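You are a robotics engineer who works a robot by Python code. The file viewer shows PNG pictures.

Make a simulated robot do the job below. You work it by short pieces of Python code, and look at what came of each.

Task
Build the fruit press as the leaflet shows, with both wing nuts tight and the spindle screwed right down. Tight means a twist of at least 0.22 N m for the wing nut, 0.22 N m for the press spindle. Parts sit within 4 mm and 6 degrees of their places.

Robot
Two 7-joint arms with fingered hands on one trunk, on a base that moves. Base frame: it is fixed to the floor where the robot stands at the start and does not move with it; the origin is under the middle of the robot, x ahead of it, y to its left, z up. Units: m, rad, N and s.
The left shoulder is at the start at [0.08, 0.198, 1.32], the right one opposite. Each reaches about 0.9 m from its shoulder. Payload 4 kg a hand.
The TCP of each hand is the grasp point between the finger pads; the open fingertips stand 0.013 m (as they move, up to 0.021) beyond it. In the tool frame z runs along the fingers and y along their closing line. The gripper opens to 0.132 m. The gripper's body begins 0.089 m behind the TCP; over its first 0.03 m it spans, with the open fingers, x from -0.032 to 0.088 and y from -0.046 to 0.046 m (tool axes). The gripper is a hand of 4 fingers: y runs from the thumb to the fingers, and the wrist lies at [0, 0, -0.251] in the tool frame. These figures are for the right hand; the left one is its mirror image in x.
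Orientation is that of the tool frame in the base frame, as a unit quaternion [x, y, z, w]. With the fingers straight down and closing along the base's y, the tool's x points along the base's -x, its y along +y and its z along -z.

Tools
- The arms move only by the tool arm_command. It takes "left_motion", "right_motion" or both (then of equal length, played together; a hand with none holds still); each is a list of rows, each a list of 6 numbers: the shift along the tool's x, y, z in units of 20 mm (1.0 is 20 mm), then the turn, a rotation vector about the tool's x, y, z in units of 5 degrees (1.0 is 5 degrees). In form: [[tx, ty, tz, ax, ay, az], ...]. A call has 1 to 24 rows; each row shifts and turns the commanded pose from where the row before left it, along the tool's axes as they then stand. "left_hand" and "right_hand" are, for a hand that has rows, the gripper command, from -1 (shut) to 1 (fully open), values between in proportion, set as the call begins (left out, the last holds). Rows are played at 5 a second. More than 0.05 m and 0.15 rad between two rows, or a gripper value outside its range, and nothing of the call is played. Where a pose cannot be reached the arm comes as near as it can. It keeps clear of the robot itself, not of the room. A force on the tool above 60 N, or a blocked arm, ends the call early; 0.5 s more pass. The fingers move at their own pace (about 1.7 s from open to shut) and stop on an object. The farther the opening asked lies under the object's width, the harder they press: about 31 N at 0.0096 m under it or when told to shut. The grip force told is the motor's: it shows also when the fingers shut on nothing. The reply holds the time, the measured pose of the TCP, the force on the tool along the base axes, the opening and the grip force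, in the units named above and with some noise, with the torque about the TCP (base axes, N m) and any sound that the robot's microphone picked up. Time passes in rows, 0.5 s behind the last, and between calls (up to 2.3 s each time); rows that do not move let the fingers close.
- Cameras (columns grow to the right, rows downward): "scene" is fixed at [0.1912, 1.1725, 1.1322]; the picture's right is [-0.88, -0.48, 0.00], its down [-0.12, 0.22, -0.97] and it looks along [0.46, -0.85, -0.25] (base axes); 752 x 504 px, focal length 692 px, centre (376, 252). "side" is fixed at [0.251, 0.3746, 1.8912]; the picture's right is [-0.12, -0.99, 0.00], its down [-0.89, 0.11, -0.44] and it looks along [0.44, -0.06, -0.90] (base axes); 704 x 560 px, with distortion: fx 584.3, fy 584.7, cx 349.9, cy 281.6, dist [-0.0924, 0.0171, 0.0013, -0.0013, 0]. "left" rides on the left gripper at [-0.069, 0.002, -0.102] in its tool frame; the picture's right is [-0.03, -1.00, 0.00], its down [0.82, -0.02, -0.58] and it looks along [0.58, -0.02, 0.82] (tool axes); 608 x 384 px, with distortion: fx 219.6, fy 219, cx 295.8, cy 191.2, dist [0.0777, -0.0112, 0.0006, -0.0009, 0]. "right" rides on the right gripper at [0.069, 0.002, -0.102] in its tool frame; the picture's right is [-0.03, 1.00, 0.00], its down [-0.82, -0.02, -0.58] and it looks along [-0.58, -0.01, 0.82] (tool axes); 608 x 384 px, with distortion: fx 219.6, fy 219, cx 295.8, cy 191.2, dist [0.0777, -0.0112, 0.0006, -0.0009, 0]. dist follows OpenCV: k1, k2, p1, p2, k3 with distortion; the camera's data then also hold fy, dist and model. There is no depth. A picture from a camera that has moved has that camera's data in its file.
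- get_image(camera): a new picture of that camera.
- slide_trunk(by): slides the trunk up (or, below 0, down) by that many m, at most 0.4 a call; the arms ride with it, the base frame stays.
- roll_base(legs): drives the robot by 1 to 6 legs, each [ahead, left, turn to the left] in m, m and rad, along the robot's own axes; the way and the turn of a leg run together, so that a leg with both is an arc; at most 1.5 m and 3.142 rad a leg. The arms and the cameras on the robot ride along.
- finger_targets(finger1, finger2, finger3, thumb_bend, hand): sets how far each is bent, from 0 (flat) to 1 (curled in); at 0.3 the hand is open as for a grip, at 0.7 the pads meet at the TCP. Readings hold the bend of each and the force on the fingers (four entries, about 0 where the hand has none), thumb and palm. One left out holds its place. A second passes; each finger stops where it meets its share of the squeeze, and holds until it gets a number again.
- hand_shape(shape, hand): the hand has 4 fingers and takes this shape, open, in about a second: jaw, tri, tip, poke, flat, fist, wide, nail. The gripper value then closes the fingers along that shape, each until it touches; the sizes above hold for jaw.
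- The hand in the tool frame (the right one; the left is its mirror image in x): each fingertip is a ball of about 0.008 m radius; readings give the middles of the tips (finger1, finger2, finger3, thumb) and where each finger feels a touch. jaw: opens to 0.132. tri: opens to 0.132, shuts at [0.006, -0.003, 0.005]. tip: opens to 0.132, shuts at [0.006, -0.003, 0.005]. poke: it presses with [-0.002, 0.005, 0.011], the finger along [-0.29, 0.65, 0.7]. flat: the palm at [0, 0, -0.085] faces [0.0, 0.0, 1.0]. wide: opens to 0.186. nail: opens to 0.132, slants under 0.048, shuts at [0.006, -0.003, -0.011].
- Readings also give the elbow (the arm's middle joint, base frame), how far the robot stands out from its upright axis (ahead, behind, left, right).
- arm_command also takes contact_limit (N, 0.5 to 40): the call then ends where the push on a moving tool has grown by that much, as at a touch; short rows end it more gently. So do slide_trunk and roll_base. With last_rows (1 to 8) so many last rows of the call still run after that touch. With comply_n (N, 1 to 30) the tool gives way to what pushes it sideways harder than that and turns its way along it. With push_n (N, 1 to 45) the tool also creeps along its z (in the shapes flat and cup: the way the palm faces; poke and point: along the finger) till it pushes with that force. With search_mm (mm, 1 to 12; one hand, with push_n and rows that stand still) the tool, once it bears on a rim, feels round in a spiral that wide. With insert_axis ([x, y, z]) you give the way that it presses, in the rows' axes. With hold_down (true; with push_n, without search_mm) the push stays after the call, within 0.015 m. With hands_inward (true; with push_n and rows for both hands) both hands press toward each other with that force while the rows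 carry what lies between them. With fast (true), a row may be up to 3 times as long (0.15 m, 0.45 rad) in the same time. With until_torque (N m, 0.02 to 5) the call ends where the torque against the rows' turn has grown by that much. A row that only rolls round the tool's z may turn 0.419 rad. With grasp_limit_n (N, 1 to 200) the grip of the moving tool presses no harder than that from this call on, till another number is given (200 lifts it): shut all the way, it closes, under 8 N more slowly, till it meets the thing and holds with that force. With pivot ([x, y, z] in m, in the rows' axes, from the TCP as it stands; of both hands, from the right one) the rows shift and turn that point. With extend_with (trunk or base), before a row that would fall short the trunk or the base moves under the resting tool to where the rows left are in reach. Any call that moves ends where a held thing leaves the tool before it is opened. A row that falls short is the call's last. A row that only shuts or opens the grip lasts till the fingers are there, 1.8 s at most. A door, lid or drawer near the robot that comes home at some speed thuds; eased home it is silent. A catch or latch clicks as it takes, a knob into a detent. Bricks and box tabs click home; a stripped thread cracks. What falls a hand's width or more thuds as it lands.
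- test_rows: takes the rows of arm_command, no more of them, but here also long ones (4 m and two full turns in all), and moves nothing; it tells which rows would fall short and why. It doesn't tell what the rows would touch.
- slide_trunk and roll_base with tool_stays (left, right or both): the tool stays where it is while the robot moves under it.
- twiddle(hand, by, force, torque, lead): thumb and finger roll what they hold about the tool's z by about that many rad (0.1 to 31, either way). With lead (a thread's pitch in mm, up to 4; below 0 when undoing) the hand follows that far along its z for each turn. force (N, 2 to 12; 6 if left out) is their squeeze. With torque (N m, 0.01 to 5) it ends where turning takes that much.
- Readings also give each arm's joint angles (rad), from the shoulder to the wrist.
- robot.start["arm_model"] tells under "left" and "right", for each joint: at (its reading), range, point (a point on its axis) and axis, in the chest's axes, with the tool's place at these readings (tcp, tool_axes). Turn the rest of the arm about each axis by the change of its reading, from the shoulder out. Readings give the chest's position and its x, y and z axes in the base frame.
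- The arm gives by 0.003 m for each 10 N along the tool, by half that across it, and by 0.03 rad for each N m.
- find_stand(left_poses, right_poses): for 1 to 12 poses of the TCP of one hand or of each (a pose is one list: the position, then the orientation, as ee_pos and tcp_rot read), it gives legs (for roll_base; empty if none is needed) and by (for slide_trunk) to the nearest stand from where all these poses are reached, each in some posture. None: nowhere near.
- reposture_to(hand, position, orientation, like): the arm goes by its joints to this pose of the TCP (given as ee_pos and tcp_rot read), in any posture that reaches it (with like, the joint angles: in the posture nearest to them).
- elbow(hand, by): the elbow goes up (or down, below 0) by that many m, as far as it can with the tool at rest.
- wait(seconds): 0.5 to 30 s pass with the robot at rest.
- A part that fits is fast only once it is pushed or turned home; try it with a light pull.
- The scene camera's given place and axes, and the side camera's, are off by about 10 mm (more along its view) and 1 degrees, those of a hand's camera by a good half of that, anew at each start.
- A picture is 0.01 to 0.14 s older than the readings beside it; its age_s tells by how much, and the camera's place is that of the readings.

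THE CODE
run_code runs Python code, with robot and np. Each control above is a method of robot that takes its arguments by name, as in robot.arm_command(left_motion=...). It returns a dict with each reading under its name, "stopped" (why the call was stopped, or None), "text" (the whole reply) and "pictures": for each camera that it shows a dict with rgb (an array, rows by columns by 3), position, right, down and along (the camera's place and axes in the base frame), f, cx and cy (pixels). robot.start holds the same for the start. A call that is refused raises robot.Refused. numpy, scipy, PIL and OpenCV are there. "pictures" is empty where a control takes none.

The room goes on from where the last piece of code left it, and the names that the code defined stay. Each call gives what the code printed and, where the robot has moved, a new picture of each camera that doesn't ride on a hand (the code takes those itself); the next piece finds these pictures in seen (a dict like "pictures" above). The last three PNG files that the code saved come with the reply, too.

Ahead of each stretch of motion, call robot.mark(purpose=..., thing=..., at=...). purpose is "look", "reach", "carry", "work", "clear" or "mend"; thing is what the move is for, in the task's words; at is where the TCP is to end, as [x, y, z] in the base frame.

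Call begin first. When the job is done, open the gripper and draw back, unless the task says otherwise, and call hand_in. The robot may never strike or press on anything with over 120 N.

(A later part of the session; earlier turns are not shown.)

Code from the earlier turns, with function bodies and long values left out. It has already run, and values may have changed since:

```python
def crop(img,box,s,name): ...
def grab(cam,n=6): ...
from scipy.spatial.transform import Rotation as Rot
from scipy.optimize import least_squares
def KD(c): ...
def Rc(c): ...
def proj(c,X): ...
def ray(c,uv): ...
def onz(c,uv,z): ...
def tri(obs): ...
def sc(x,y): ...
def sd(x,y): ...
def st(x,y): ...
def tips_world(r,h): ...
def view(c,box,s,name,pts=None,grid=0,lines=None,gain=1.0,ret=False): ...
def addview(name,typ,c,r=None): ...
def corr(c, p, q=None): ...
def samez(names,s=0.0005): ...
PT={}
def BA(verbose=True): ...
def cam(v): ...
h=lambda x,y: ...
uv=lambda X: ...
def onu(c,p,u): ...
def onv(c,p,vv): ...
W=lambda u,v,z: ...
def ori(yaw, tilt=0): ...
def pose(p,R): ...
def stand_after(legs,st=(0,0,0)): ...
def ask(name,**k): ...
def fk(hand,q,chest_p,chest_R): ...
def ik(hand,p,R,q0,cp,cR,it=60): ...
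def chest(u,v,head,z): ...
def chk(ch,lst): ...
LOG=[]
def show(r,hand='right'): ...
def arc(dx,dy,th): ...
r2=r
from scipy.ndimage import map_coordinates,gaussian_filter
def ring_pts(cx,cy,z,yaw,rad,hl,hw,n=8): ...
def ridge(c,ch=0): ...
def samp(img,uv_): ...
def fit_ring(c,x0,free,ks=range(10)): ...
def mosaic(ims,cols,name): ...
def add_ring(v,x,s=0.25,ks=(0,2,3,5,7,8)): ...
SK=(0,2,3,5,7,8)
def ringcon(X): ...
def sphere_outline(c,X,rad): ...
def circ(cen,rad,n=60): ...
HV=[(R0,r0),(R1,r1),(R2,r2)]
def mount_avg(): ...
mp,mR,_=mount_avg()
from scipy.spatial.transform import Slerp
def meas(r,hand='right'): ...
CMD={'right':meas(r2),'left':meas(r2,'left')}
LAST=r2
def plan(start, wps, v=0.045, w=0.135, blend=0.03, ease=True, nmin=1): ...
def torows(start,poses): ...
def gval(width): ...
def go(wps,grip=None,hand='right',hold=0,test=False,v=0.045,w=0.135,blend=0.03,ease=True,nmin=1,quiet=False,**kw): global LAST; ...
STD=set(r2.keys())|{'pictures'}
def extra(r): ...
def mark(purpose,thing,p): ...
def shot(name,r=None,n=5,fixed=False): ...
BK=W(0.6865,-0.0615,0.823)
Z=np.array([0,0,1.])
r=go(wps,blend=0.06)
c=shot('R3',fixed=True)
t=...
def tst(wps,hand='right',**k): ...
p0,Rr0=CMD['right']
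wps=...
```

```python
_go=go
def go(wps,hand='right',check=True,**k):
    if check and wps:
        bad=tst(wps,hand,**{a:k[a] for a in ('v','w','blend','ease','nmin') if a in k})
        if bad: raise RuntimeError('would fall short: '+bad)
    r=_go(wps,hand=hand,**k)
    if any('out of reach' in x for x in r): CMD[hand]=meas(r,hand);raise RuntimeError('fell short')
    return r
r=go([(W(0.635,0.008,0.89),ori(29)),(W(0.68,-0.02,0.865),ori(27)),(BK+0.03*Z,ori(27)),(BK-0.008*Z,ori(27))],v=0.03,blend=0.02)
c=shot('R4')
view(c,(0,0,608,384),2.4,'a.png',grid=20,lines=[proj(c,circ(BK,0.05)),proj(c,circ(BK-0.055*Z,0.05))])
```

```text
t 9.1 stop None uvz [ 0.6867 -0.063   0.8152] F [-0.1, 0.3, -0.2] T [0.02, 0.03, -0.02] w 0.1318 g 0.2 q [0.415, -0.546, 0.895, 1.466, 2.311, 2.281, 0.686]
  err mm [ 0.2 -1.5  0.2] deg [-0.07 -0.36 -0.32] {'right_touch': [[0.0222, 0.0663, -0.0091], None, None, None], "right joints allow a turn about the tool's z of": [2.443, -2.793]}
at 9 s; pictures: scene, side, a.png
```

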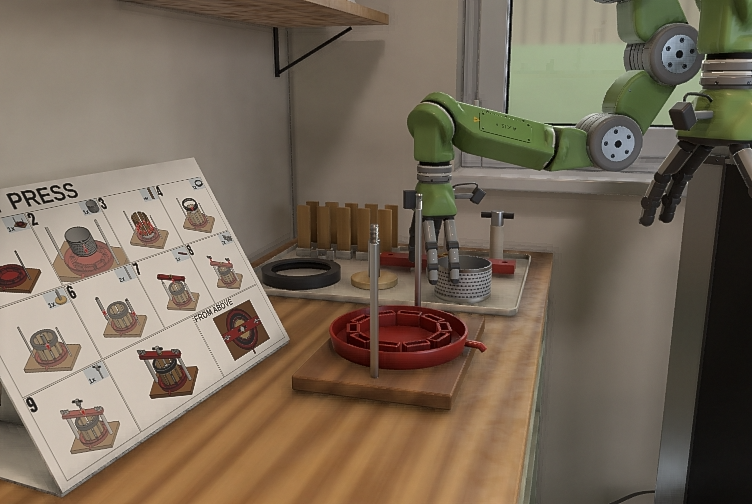

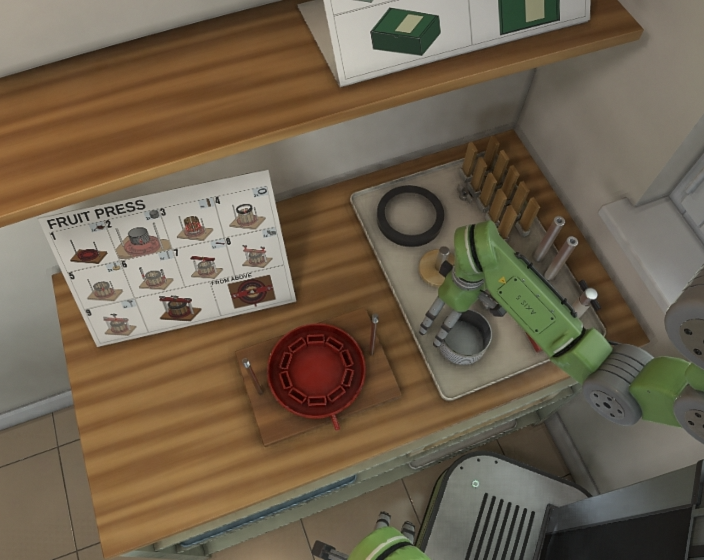

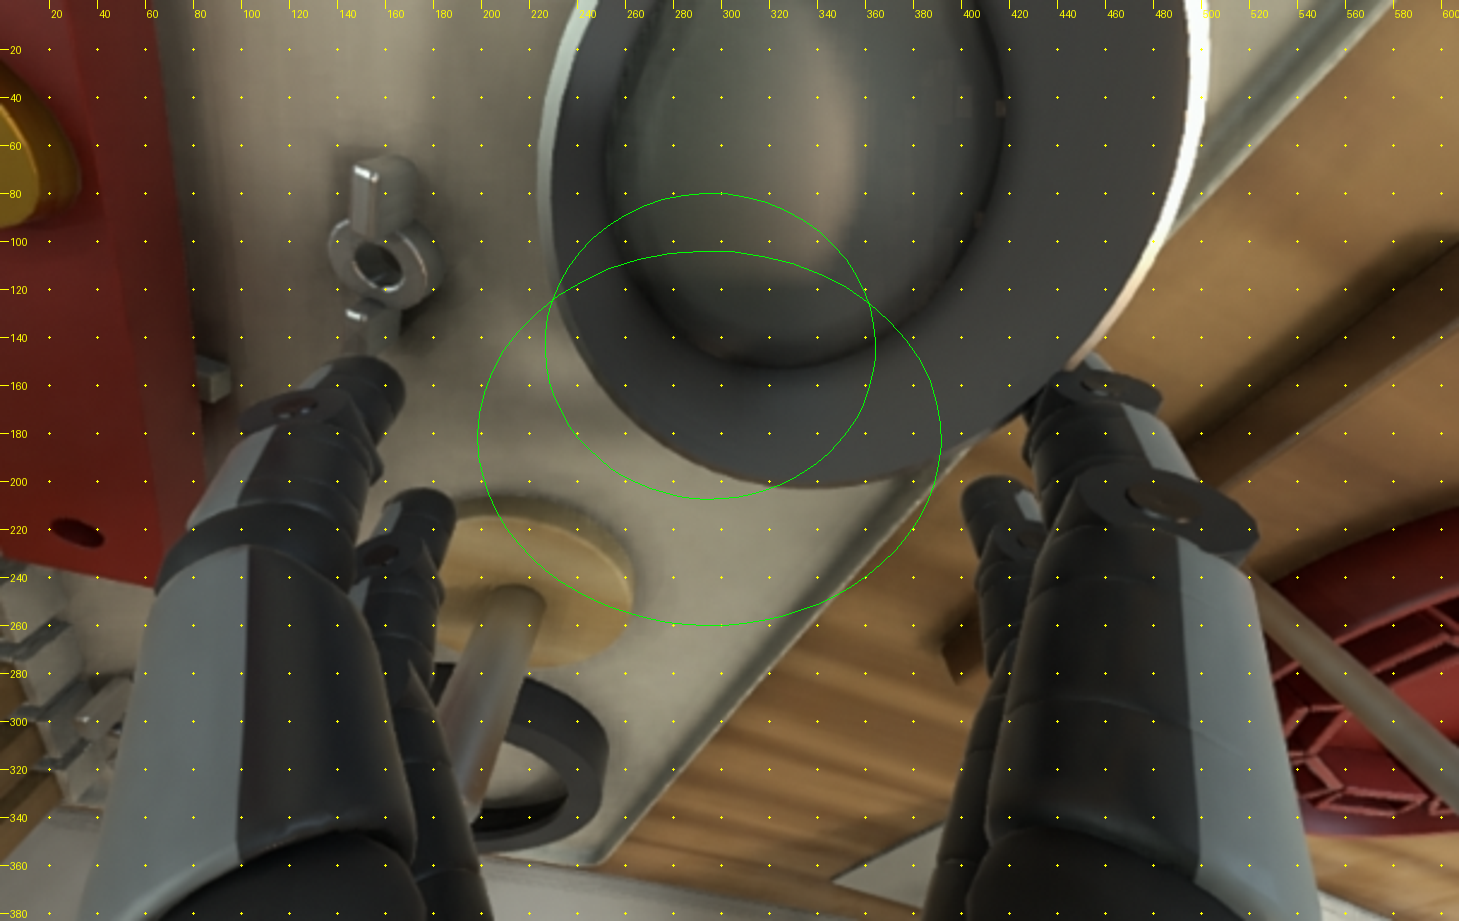

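```python
print(LAST['text'])
S4,_=grab('scene',6);D4,_=grab('side',6);addview('S4','scene',S4,LAST);addview('D4','side',D4,LAST)
c=cam('R4')
pts=[(224,80),(228,110),(245,155),(280,190),(340,203),(390,192),(440,153),(480,105),(502,40),(503,10)]
X=onz(c,pts,0.823)
def fitcirc(X):
    A=np.c_[2*X[:,0],2*X[:,1],np.ones(len(X))];s_=np.linalg.lstsq(A,(X[:,:2]**2).sum(1),rcond=None)[0]
    rad=np.sqrt(s_[2]+s_[0]**2+s_[1]**2);return np.array([s_[0],s_[1],X[:,2].mean()]),rad,np.hypot(X[:,0]-s_[0],X[:,1]-s_[1])-rad
cc,rad,e=fitcirc(X);print(uv(cc),rad,e)
ims=[]
for v,sc_ in (('S4',6),('D4',6)):
    c=cam(v);m=proj(c,cc)[0].astype(int);w=360//sc_
    ims.append(view(c,(m[0]-w,m[1]-w,m[0]+w,m[1]+w),sc_,None,ret=True,lines=[proj(c,circ(cc,0.05)),proj(c,circ([cc[0],cc[1],0.768],0.05))]))
mosaic(ims,2,'a.png')
```

```text
t: 9.1
left_ee_pos: [0.2329, 0.3262, 0.9747]
left_tcp_rot: [-0.502, 0.865, 0.0, -0.001]
left_force: [0.1, 0.6, -0.3]
left_wrist_torque: [0.03, 0.0, -0.02]
left_width: 0.1319
left_finger_force: 0.0
left_shape: jaw
left_bend: [0.3, 0.3, 0.3, 0.3]
left_finger forces: [0.0, 0.0, 0.0, 0.0, 0.0, 0.1]
left_fingertips: [[-0.0188, 0.0744, 0.0053], [0.0185, 0.0745, 0.004], [0.0177, -0.0738, 0.0055], [-0.0182, -0.0735, 0.0051]]
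left_joint angles: [-0.054, -1.091, 1.679, 1.456, 1.902, 2.801, -2.756]
left_elbow: [0.0773, 0.0821, 1.1184]
right_ee_pos: [0.6834, 0.0925, 0.8152]
right_tcp_rot: [-0.339, 0.941, -0.001, 0.003]
right_force: [-0.1, 0.3, -0.2]
right_wrist_torque: [0.02, 0.03, -0.02]
right_width: 0.1318
right_finger_force: 0.2
right_shape: jaw
right_bend: [0.29, 0.3, 0.3, 0.3]
right_finger forces: [0.6, 0.0, 0.1, 0.1, 0.1, 0.1]
right_fingertips: [[0.018, 0.0741, 0.0065], [-0.0182, 0.0746, 0.0051], [-0.0183, -0.0738, 0.0054], [0.0184, -0.0741, 0.0059]]
right_touch: [[0.0222, 0.0663, -0.0091], -, -, -]
right_joint angles: [0.415, -0.546, 0.895, 1.466, 2.311, 2.281, 0.686]
right_elbow: [0.4352, -0.0891, 1.0292]
right joints allow a turn about the tool's z of: [2.443, -2.793]
trunk travel left (down, up): [-0.729, 0.111]
robot x, y, heading: [0.2229, -0.0629, 1.053]
stands out: [0.437, 0.275, 0.275, 0.41]
chest position: [0.224, -0.0619, 1.316]
chest axes: [[0.4965, 0.868, -0.0008], [-0.868, 0.4965, 0.0001], [0.0005, 0.0007, 1.0]]
[ 0.6325 -0.0621  0.823 ] 0.05040258956146438 [-0.0005 -0.0007  0.0002  0.0012  0.0001  0.0003 -0.0021  0.0001  0.0007  0.0006]
at 9 s; pictures: a.png
```

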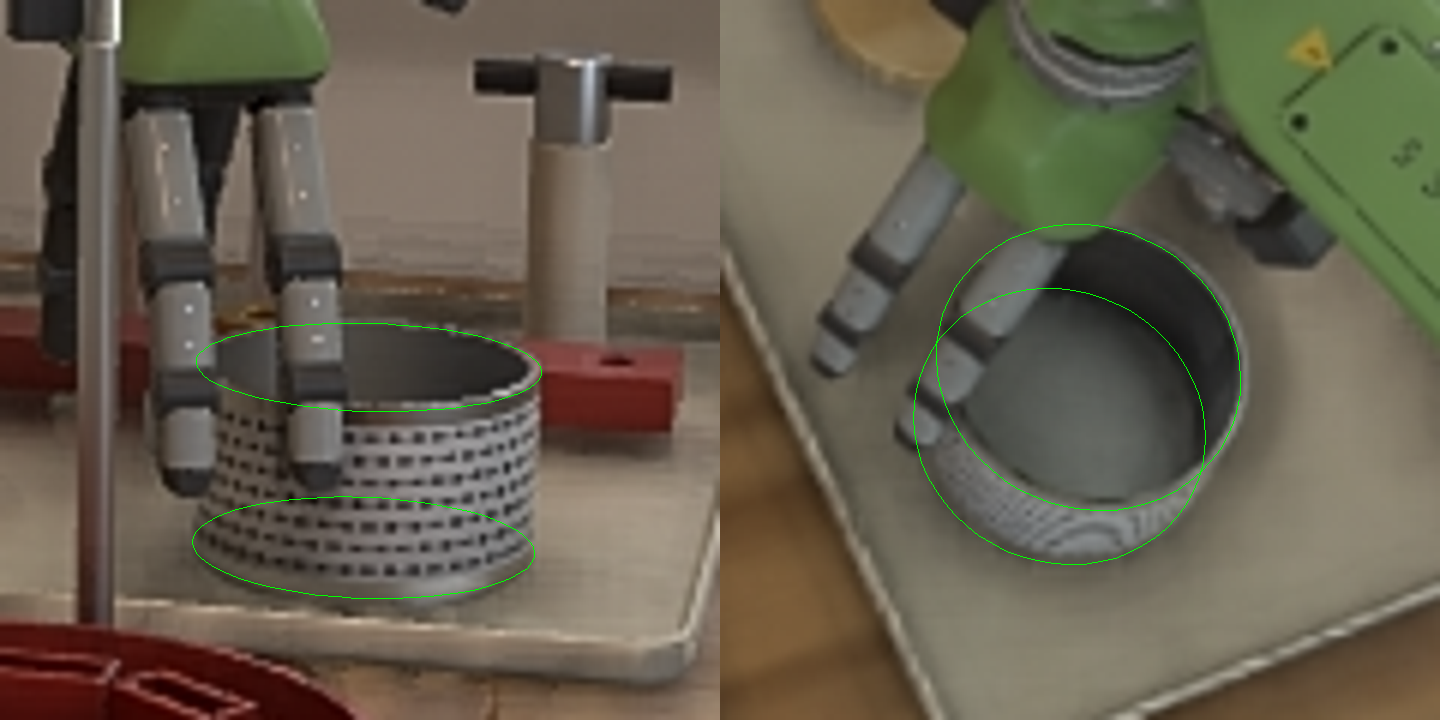

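```python
BK2=W(0.6320,-0.0630,0.823)
p0,Rr0=CMD['right']
a=[(p0+Rr0@np.array([0.012,0.014,0]),ori(27)),(BK2-0.008*Z,ori(27))]
print(tst(a,v=0.015))
PC=np.mean([PT['sock%d'%k] for k in SK],0);print(uv(PC))
b=[(BK2+0.012*Z,ori(27)),(W(0.615,0.0,0.87),ori(32)),(W(0.575,0.12,0.885),ori(42)),(W(0.62,0.215,0.885),ori(48)),(W(0.674,0.234,0.875),ori(50))]
print(tst(a+b,v=0.03))
b2=[(BK2+0.012*Z,ori(27)),(W(0.645,-0.01,0.86),ori(32)),(W(0.575,0.12,0.885),ori(42)),(W(0.62,0.215,0.885),ori(48)),(W(0.674,0.234,0.875),ori(50))]
print(tst(a+b2,v=0.03))
for dd in (0.01,0.02,0.03): print(dd,tst(a+[(BK2-0.008*Z+W(-dd,0,0),ori(27))],v=0.015),tst(a+[(BK2+dd*2*Z,ori(27))],v=0.015))
```

```text
None
[0.6738 0.2339 0.805 ]
None
None
0.01 None None
0.02 None None
0.03 None None
at 9 s; pictures: scene, side
```

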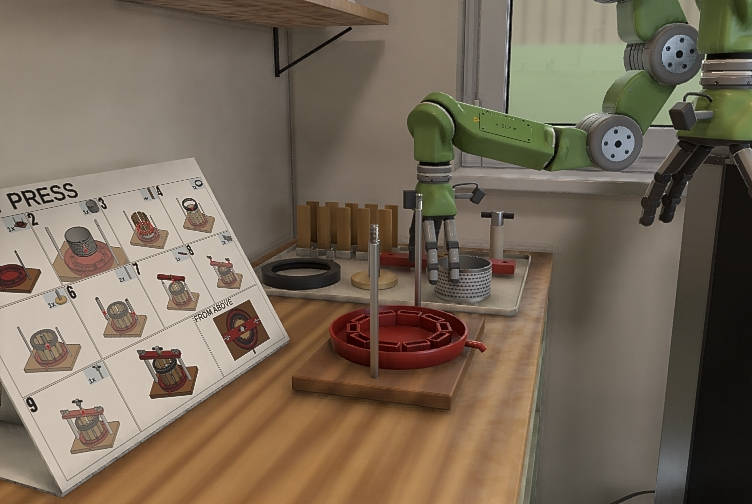

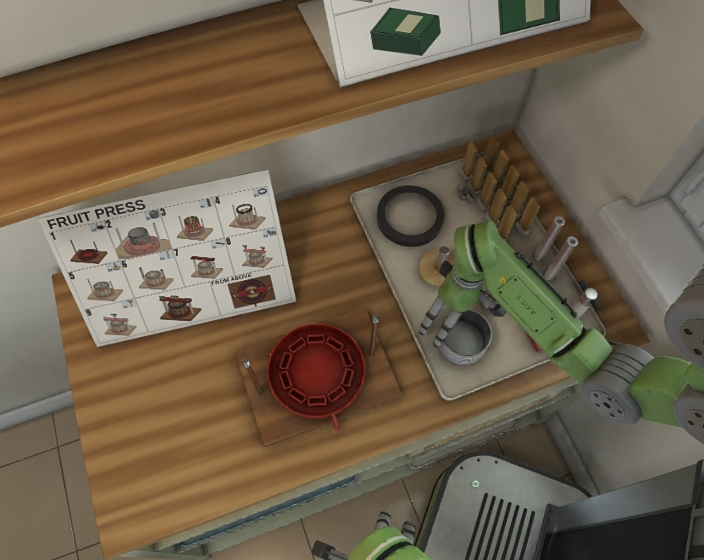

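```python
mark('mend','strainer basket',BK2-0.008*Z)
r=go(a,v=0.012)
c=shot('R5')
view(c,(0,0,608,384),2.4,'a.png',grid=20,lines=[proj(c,circ(BK2,0.05)),proj(c,circ(BK2-0.055*Z,0.05))])
```

```text
t 10.9 stop None uvz [ 0.6302 -0.0636  0.8163] F [0.4, -0.1, -1.1] T [0.02, 0.0, 0.01] w 0.1318 g 0.0 q [0.328, -0.714, 0.878, 1.646, 2.318, 2.269, 0.78]
  err mm [-1.8 -0.6  1.3] deg [-0.07 -0.36 -0.18] {"right joints allow a turn about the tool's z of": [2.269, -0.175]}
at 11 s; pictures: scene, side, a.png
```

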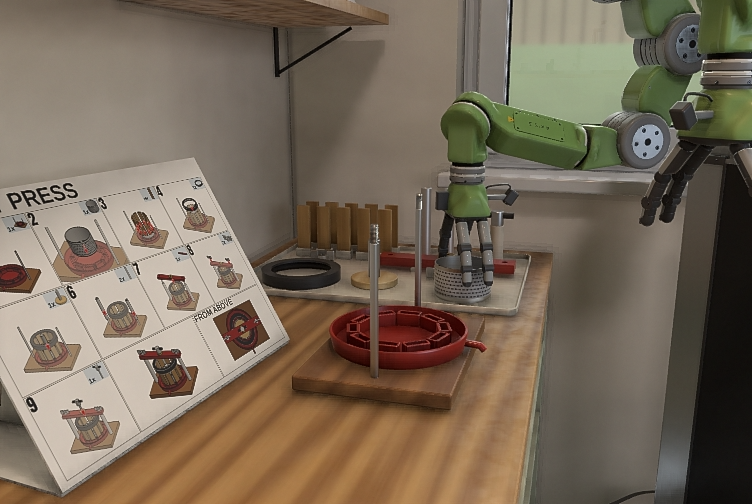

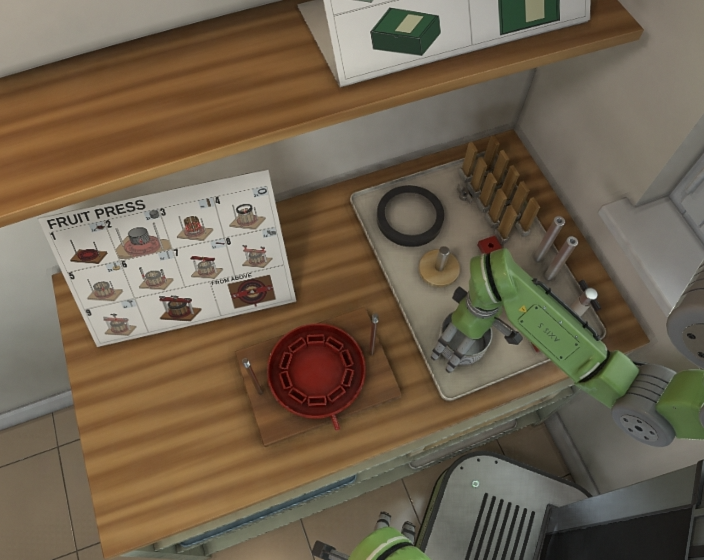

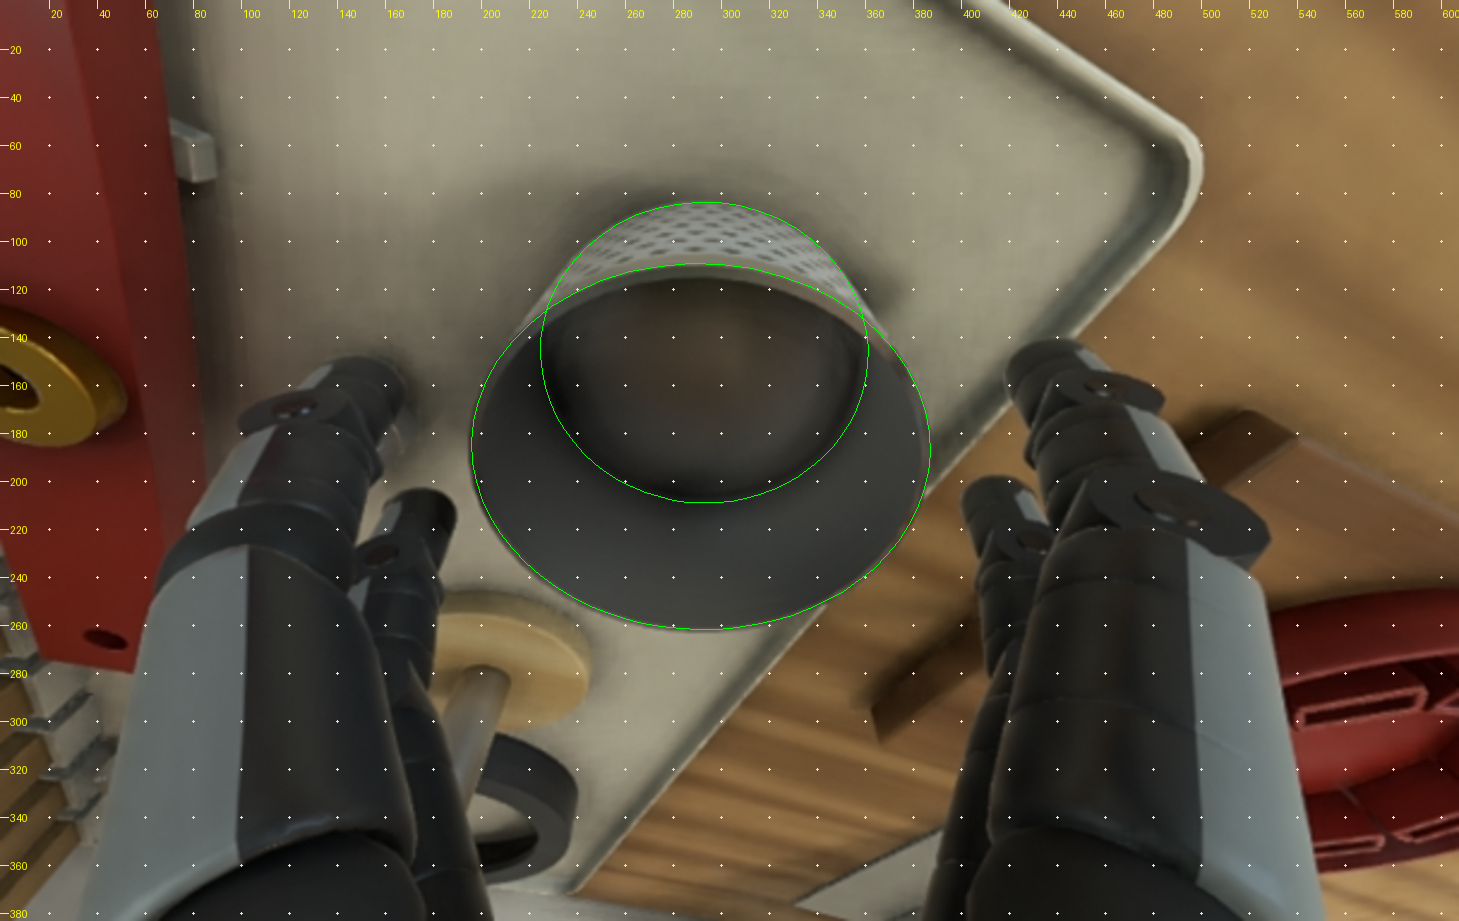

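```python
def fingers(r=None,hand='right'):
    r=r or LAST;print('  bend',r[hand+'_bend'],'forces',r[hand+'_finger forces'],'tips',r[hand+'_fingertips'],'touch',r.get(hand+'_touch'))
mark('reach','strainer basket',BK2-0.008*Z)
r=go([],hold=1,grip=-1,grasp_limit_n=14);fingers()
c=shot('R6')
view(c,(0,0,608,384),2.4,'a.png',grid=20,lines=[proj(c,circ(BK2,0.05)),proj(c,circ(BK2-0.055*Z,0.05))])
```

```text
t 13.4 stop None uvz [ 0.6302 -0.0636  0.816 ] F [0.0, 0.6, 0.0] T [-0.01, -0.03, 0.03] w 0.0888 g 13.8 q [0.328, -0.714, 0.878, 1.644, 2.318, 2.269, 0.78]
  err mm [-1.8 -0.6  1. ] deg [-0.07 -0.36 -0.18] {'left_mean force': [0.07, -0.02, 0.21], 'right_mean force': [0.09, 0.03, -0.03], 'right_touch': [[0.016, 0.0446, 0.0056], [-0.017, 0.0451, 0.0057], [-0.0175, -0.0484, 0.0054], [0.0168, -0.0477, 0.0054]], "right joints allow a turn about the tool's z of": [2.269, -0.175]}
  bend [0.45, 0.45, 0.42, 0.43] forces [7.4, 8.2, 8.0, 0.0, 7.3, 0.0] tips [[0.0186, 0.0496, 0.005], [-0.0178, 0.0493, 0.006], [-0.0184, -0.0534, 0.0059], [0.019, -0.0523, 0.0047]] touch [[0.016, 0.0446, 0.0056], [-0.017, 0.0451, 0.0057], [-0.0175, -0.0484, 0.0054], [0.0168, -0.0477, 0.0054]]
at 13 s; pictures: scene, side, a.png
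```

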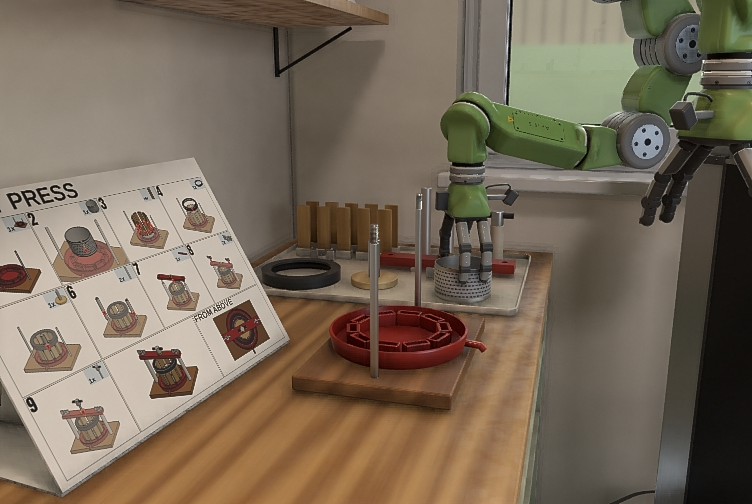

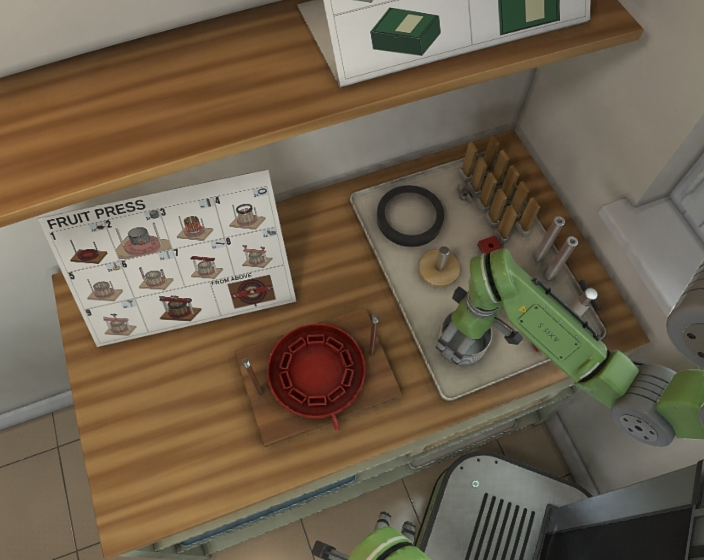

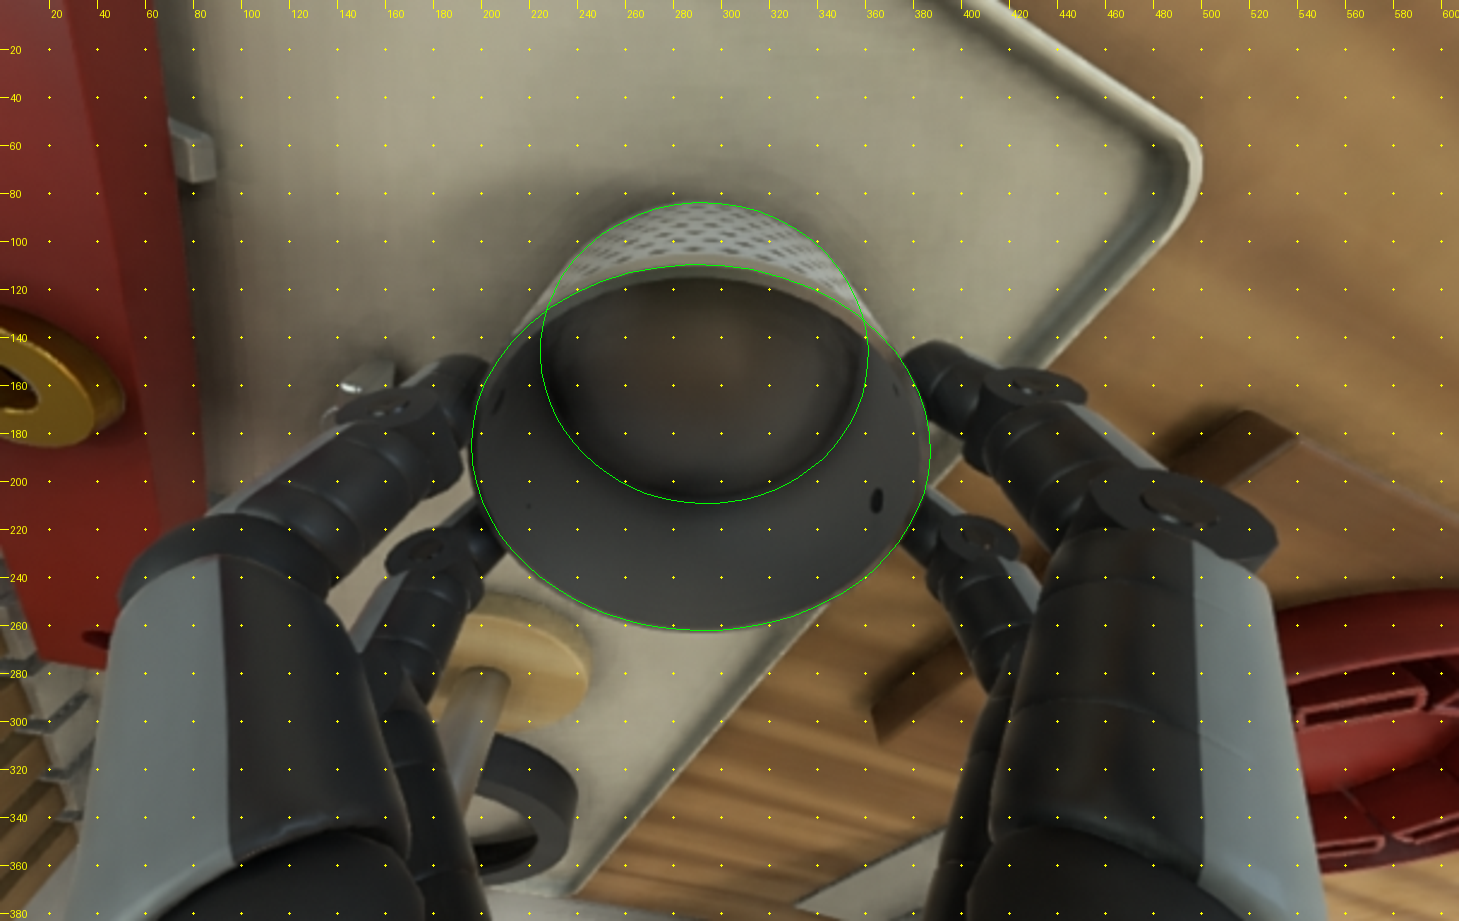

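```python
Rp=ori(45);off=np.array([-0.0005,-0.0017,0])
tgt=np.r_[PC[:2],0]-Rp@off
mark('carry','strainer basket',tgt+0.833*Z)
b2=[(BK2+0.015*Z,ori(27)),(W(0.64,-0.01,0.865),ori(30)),(W(0.565,0.11,0.89),ori(38)),(W(0.60,0.21,0.89),ori(43)),(tgt+0.872*Z,Rp)]
r=go(b2,v=0.028,blend=0.04);fingers()
c=shot('R7',fixed=True)
p,R=meas(r);bc=p+R@(off+[0,0,-0.007])
pp=proj(c,ring_pts(PC[0],PC[1],PC[2],0.219,0.0622,0.0155,0.007).reshape(-1,3))
view(c,(120,0,490,300),3.8,'a.png',grid=20,lines=[proj(c,circ(bc,0.05)),proj(c,circ(bc-0.055*Z,0.05))]+[[q,q+.2] for q in pp])
```

```text
t 17.1 stop None uvz [0.6733 0.2351 0.8712] F [0.2, -0.7, -1.6] T [0.03, -0.01, -0.01] w 0.0857 g 13.9 q [-0.178, 0.246, 0.648, 0.948, 2.274, 2.328, 0.929]
  err mm [ 1.1  0.3 -0.8] deg [-0.27 -0.32 -0.15] {'right_touch': [[0.0154, 0.045, 0.0054], [-0.0171, 0.0446, 0.0057], [-0.0171, -0.0483, 0.0067], [0.0166, -0.0459, 0.005]], "right joints allow a turn about the tool's z of": [2.094, -4.189]}
  bend [0.45, 0.45, 0.43, 0.44] forces [11.1, 12.2, 11.3, 0.1, 11.9, 0.0] tips [[0.0173, 0.049, 0.0052], [-0.0178, 0.0493, 0.006], [-0.0179, -0.0529, 0.0061], [0.0192, -0.051, 0.0048]] touch [[0.0154, 0.045, 0.0054], [-0.0171, 0.0446, 0.0057], [-0.0171, -0.0483, 0.0067], [0.0166, -0.0459, 0.005]]
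at 17 s; pictures: scene, side, a.png
```

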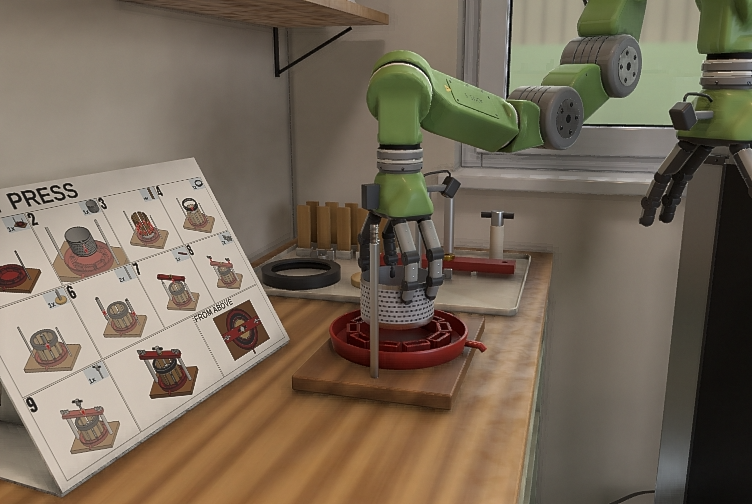

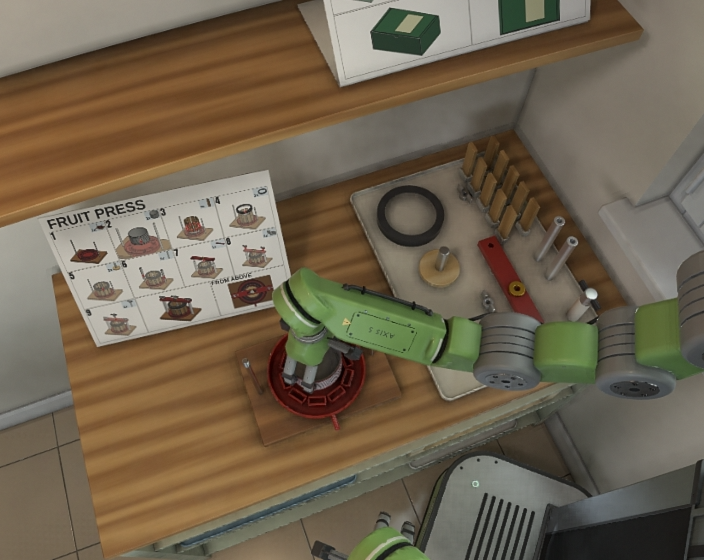

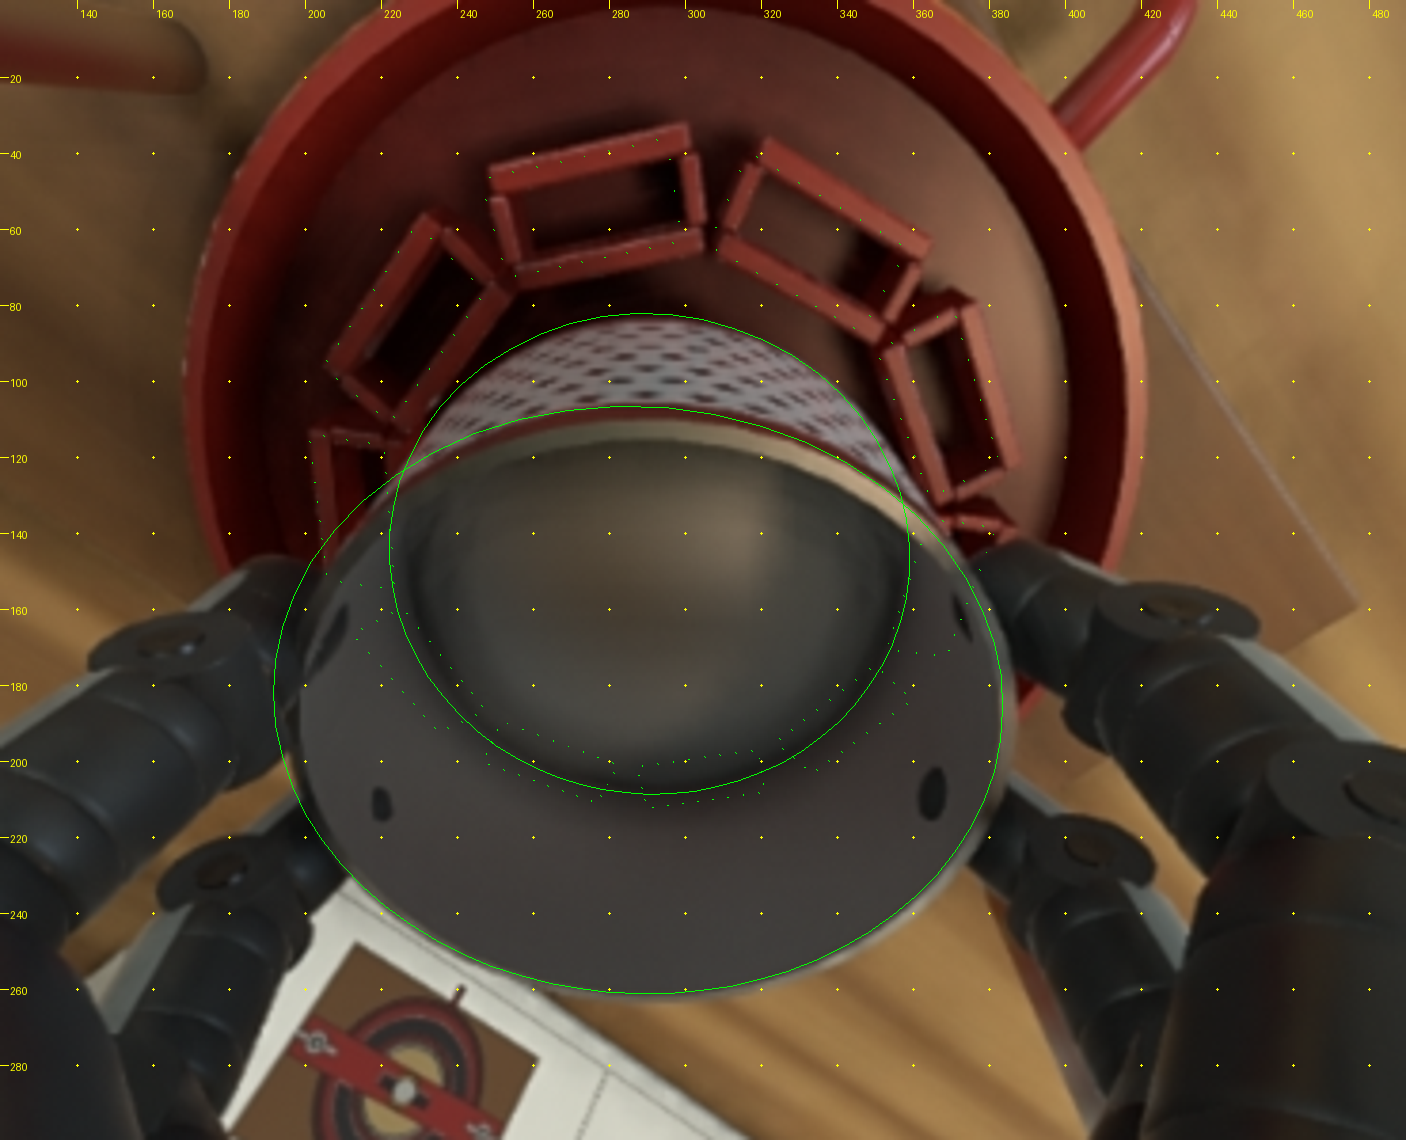

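```python
def edgefit(c,curvefn,x0,scale,mask=None,rng=3.0,sign=0,iters=3,sig=0.7,chan=None,prior=None):
    a=c['rgb'].astype(np.float32)
    G=[gaussian_filter(a[...,k],sig) for k in range(3)]
    x=np.array(x0,float);scale=np.array(scale,float)
    for it in range(iters):
        P3,T3=curvefn(x);p=proj(c,P3);t=proj(c,P3+1e-4*T3)-p;t/=np.linalg.norm(t,axis=1)[:,None];n=np.c_[t[:,1],-t[:,0]]
        s_=np.arange(-rng,rng+.01,0.1);q=p[:,None]+s_[None,:,None]*n[:,None]
        f=lambda d:np.stack([map_coordinates(g,[(q+d*n[:,None])[...,1],(q+d*n[:,None])[...,0]],order=1,mode='nearest') for g in G],-1)
        dv=f(.5)-f(-.5)
        sc2=np.linalg.norm(dv,axis=-1) if sign==0 else sign*(dv.sum(-1) if chan is None else dv@np.array(chan))
        k=sc2.argmax(1);ok=(k>0)&(k<len(s_)-1)&(sc2.max(1)>2)&(p[:,0]>2)&(p[:,1]>2)&(p[:,0]<a.shape[1]-3)&(p[:,1]<a.shape[0]-3)
        if mask is not None: ok&=mask(p)
        e=p+s_[k][:,None]*n
        xx=x.copy()
        def res(y):
            r_=((proj(c,curvefn(xx+y*scale)[0])-e)*n).sum(1)[ok]
            return np.r_[r_,(xx+y*scale-np.array(x0))/scale*0.02]
        so=least_squares(res,np.zeros(len(x)),loss='cauchy',f_scale=0.4);x=xx+so.x*scale
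        rng=max(1.5,rng*0.6)
    return x,e[ok],np.median(np.abs(so.fun[:ok.sum()]))
def circfn(z=None,rad=None,n=90):
    t=np.linspace(0,2*np.pi,n,endpoint=False)
    def f(x):
        x=list(x);cx,cy=x[:2];rest=x[2:]
        zz=z if z is not None else rest.pop(0);rr=rad if rad is not None else rest.pop(0)
        return np.c_[cx+rr*np.cos(t),cy+rr*np.sin(t),np.full(n,zz)],np.c_[-np.sin(t),np.cos(t),0*t]
    return f
c=cam('R7')
xr,fv=fit_ring(c,[PC[0],PC[1],PC[2],0.219,0.0622,0.0155,0.007],[0,1,2,3,5,6],ks=(2,3,4,5));print(xr,uv(xr[:3]),fv)
xb,e,m=edgefit(c,circfn(rad=0.05),[bc[0]-0.001,bc[1]+0.002,bc[2]],[.001]*3,rng=4);print(uv(xb),m,uv(bc))
pp=proj(c,ring_pts(*xr).reshape(-1,3))
view(c,(120,0,490,300),3.8,'a.png',grid=20,lines=[proj(c,circ(xb,0.05)),proj(c,circ(xb-0.055*Z,0.05))]+[[q,q+.2] for q in pp])
for c_,r_ in HV:
    p,R=meas(r_);print((R.T@(c_['position']-p)*1000).round(1),np.degrees(Rot.from_matrix(mR.T@R.T@Rc(c_)).as_rotvec()).round(2))
```

```text
[0.602  0.3801 0.8065 0.2133 0.0622 0.0162 0.006 ] [0.6718 0.2355 0.8065] -17.79599
[0.6743 0.2369 0.8776] 0.42040998723270373 [0.6748 0.2343 0.8782]
[  69.6    1.6 -100.5] [-0.03  0.08 -0.02]
[  67.9    3.1 -102.4] [ 0.04  0.05 -0.01]
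[  70.2    1.6 -101.9] [-0.02 -0.13  0.04]
[  68.9    3.1 -102.1] [-0.01 -0.   -0.01]
[  69.     2.9 -104.2] [0.14 0.05 0.07]
[  70.1    3.1 -102.1] [ 0.01 -0.01  0.17]
[  70.     3.  -102.2] [0.06 0.   0.16]
[  70.4    4.  -102.7] [0.02 0.03 0.01]
at 17 s; pictures: a.png
```

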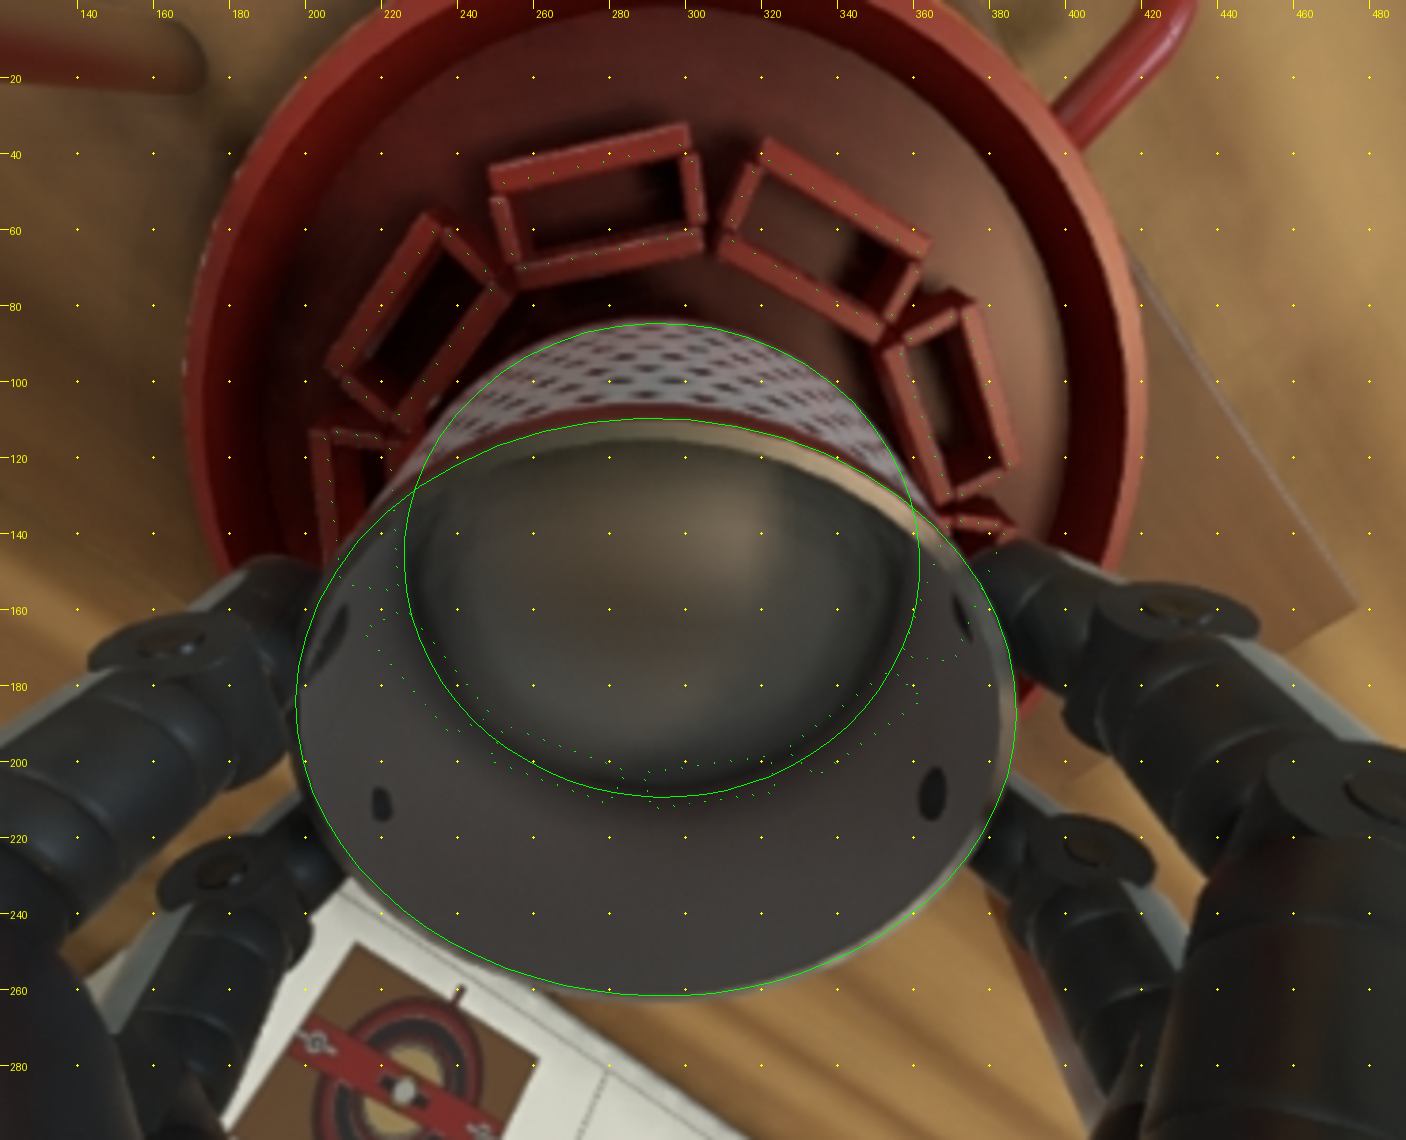

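```python
def sockfn(ks,fix=None):
    def f(x):
        x=list(x)+([] if fix is None else list(fix))
        cx,cy,z,yaw,rad,hl,hw,wt=x;P3=[];T3=[]
        for k in ks:
            a=yaw+np.radians(90+36*k);nn=np.array([np.cos(a),np.sin(a),0]);tt=np.array([-np.sin(a),np.cos(a),0]);c=np.array([cx,cy,z])+rad*nn
            for sg,o in ((1,wt),(-1,0)):
                for s_ in np.linspace(-.8,.8,9):
                    P3+=[c+(hw+o)*nn+s_*hl*tt,c-(hw+o)*nn+s_*hl*tt];T3+=[sg*tt,-sg*tt]
                for s_ in np.linspace(-.6,.6,4):
                    P3+=[c+(hl+o)*tt+s_*hw*nn,c-(hl+o)*tt+s_*hw*nn];T3+=[-sg*nn,sg*nn]
        return np.array(P3),np.array(T3)
    return f
c=cam('R7')
x0=[xr[0],xr[1],0.805,0.219,0.0622,0.0145,0.0055,0.003]
for sg in (1,-1):
    xs,e,m=edgefit(c,sockfn((2,3,4,5)),x0,[.001,.001,.001,.01,.0002,.001,.001,.001],rng=2.5,sign=sg);print(sg,xs,uv(xs[:3]),m,len(e))
    pp=proj(c,sockfn((2,3,4,5))(xs)[0])
    view(c,(190,20,400,150),7,'a%d.png'%sg,lines=[[q,q+.2] for q in pp])
```

```text
1 [0.6023 0.3802 0.8066 0.2134 0.0624 0.0143 0.0052 0.0033] [0.6721 0.2356 0.8066] 0.27508102311350613 196
-1 [0.5994 0.3819 0.8146 0.2223 0.063  0.0081 0.0058 0.0014] [0.6697 0.2379 0.8146] 0.32151907113090283 79
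at 17 s; pictures: a1.png, a-1.png
```

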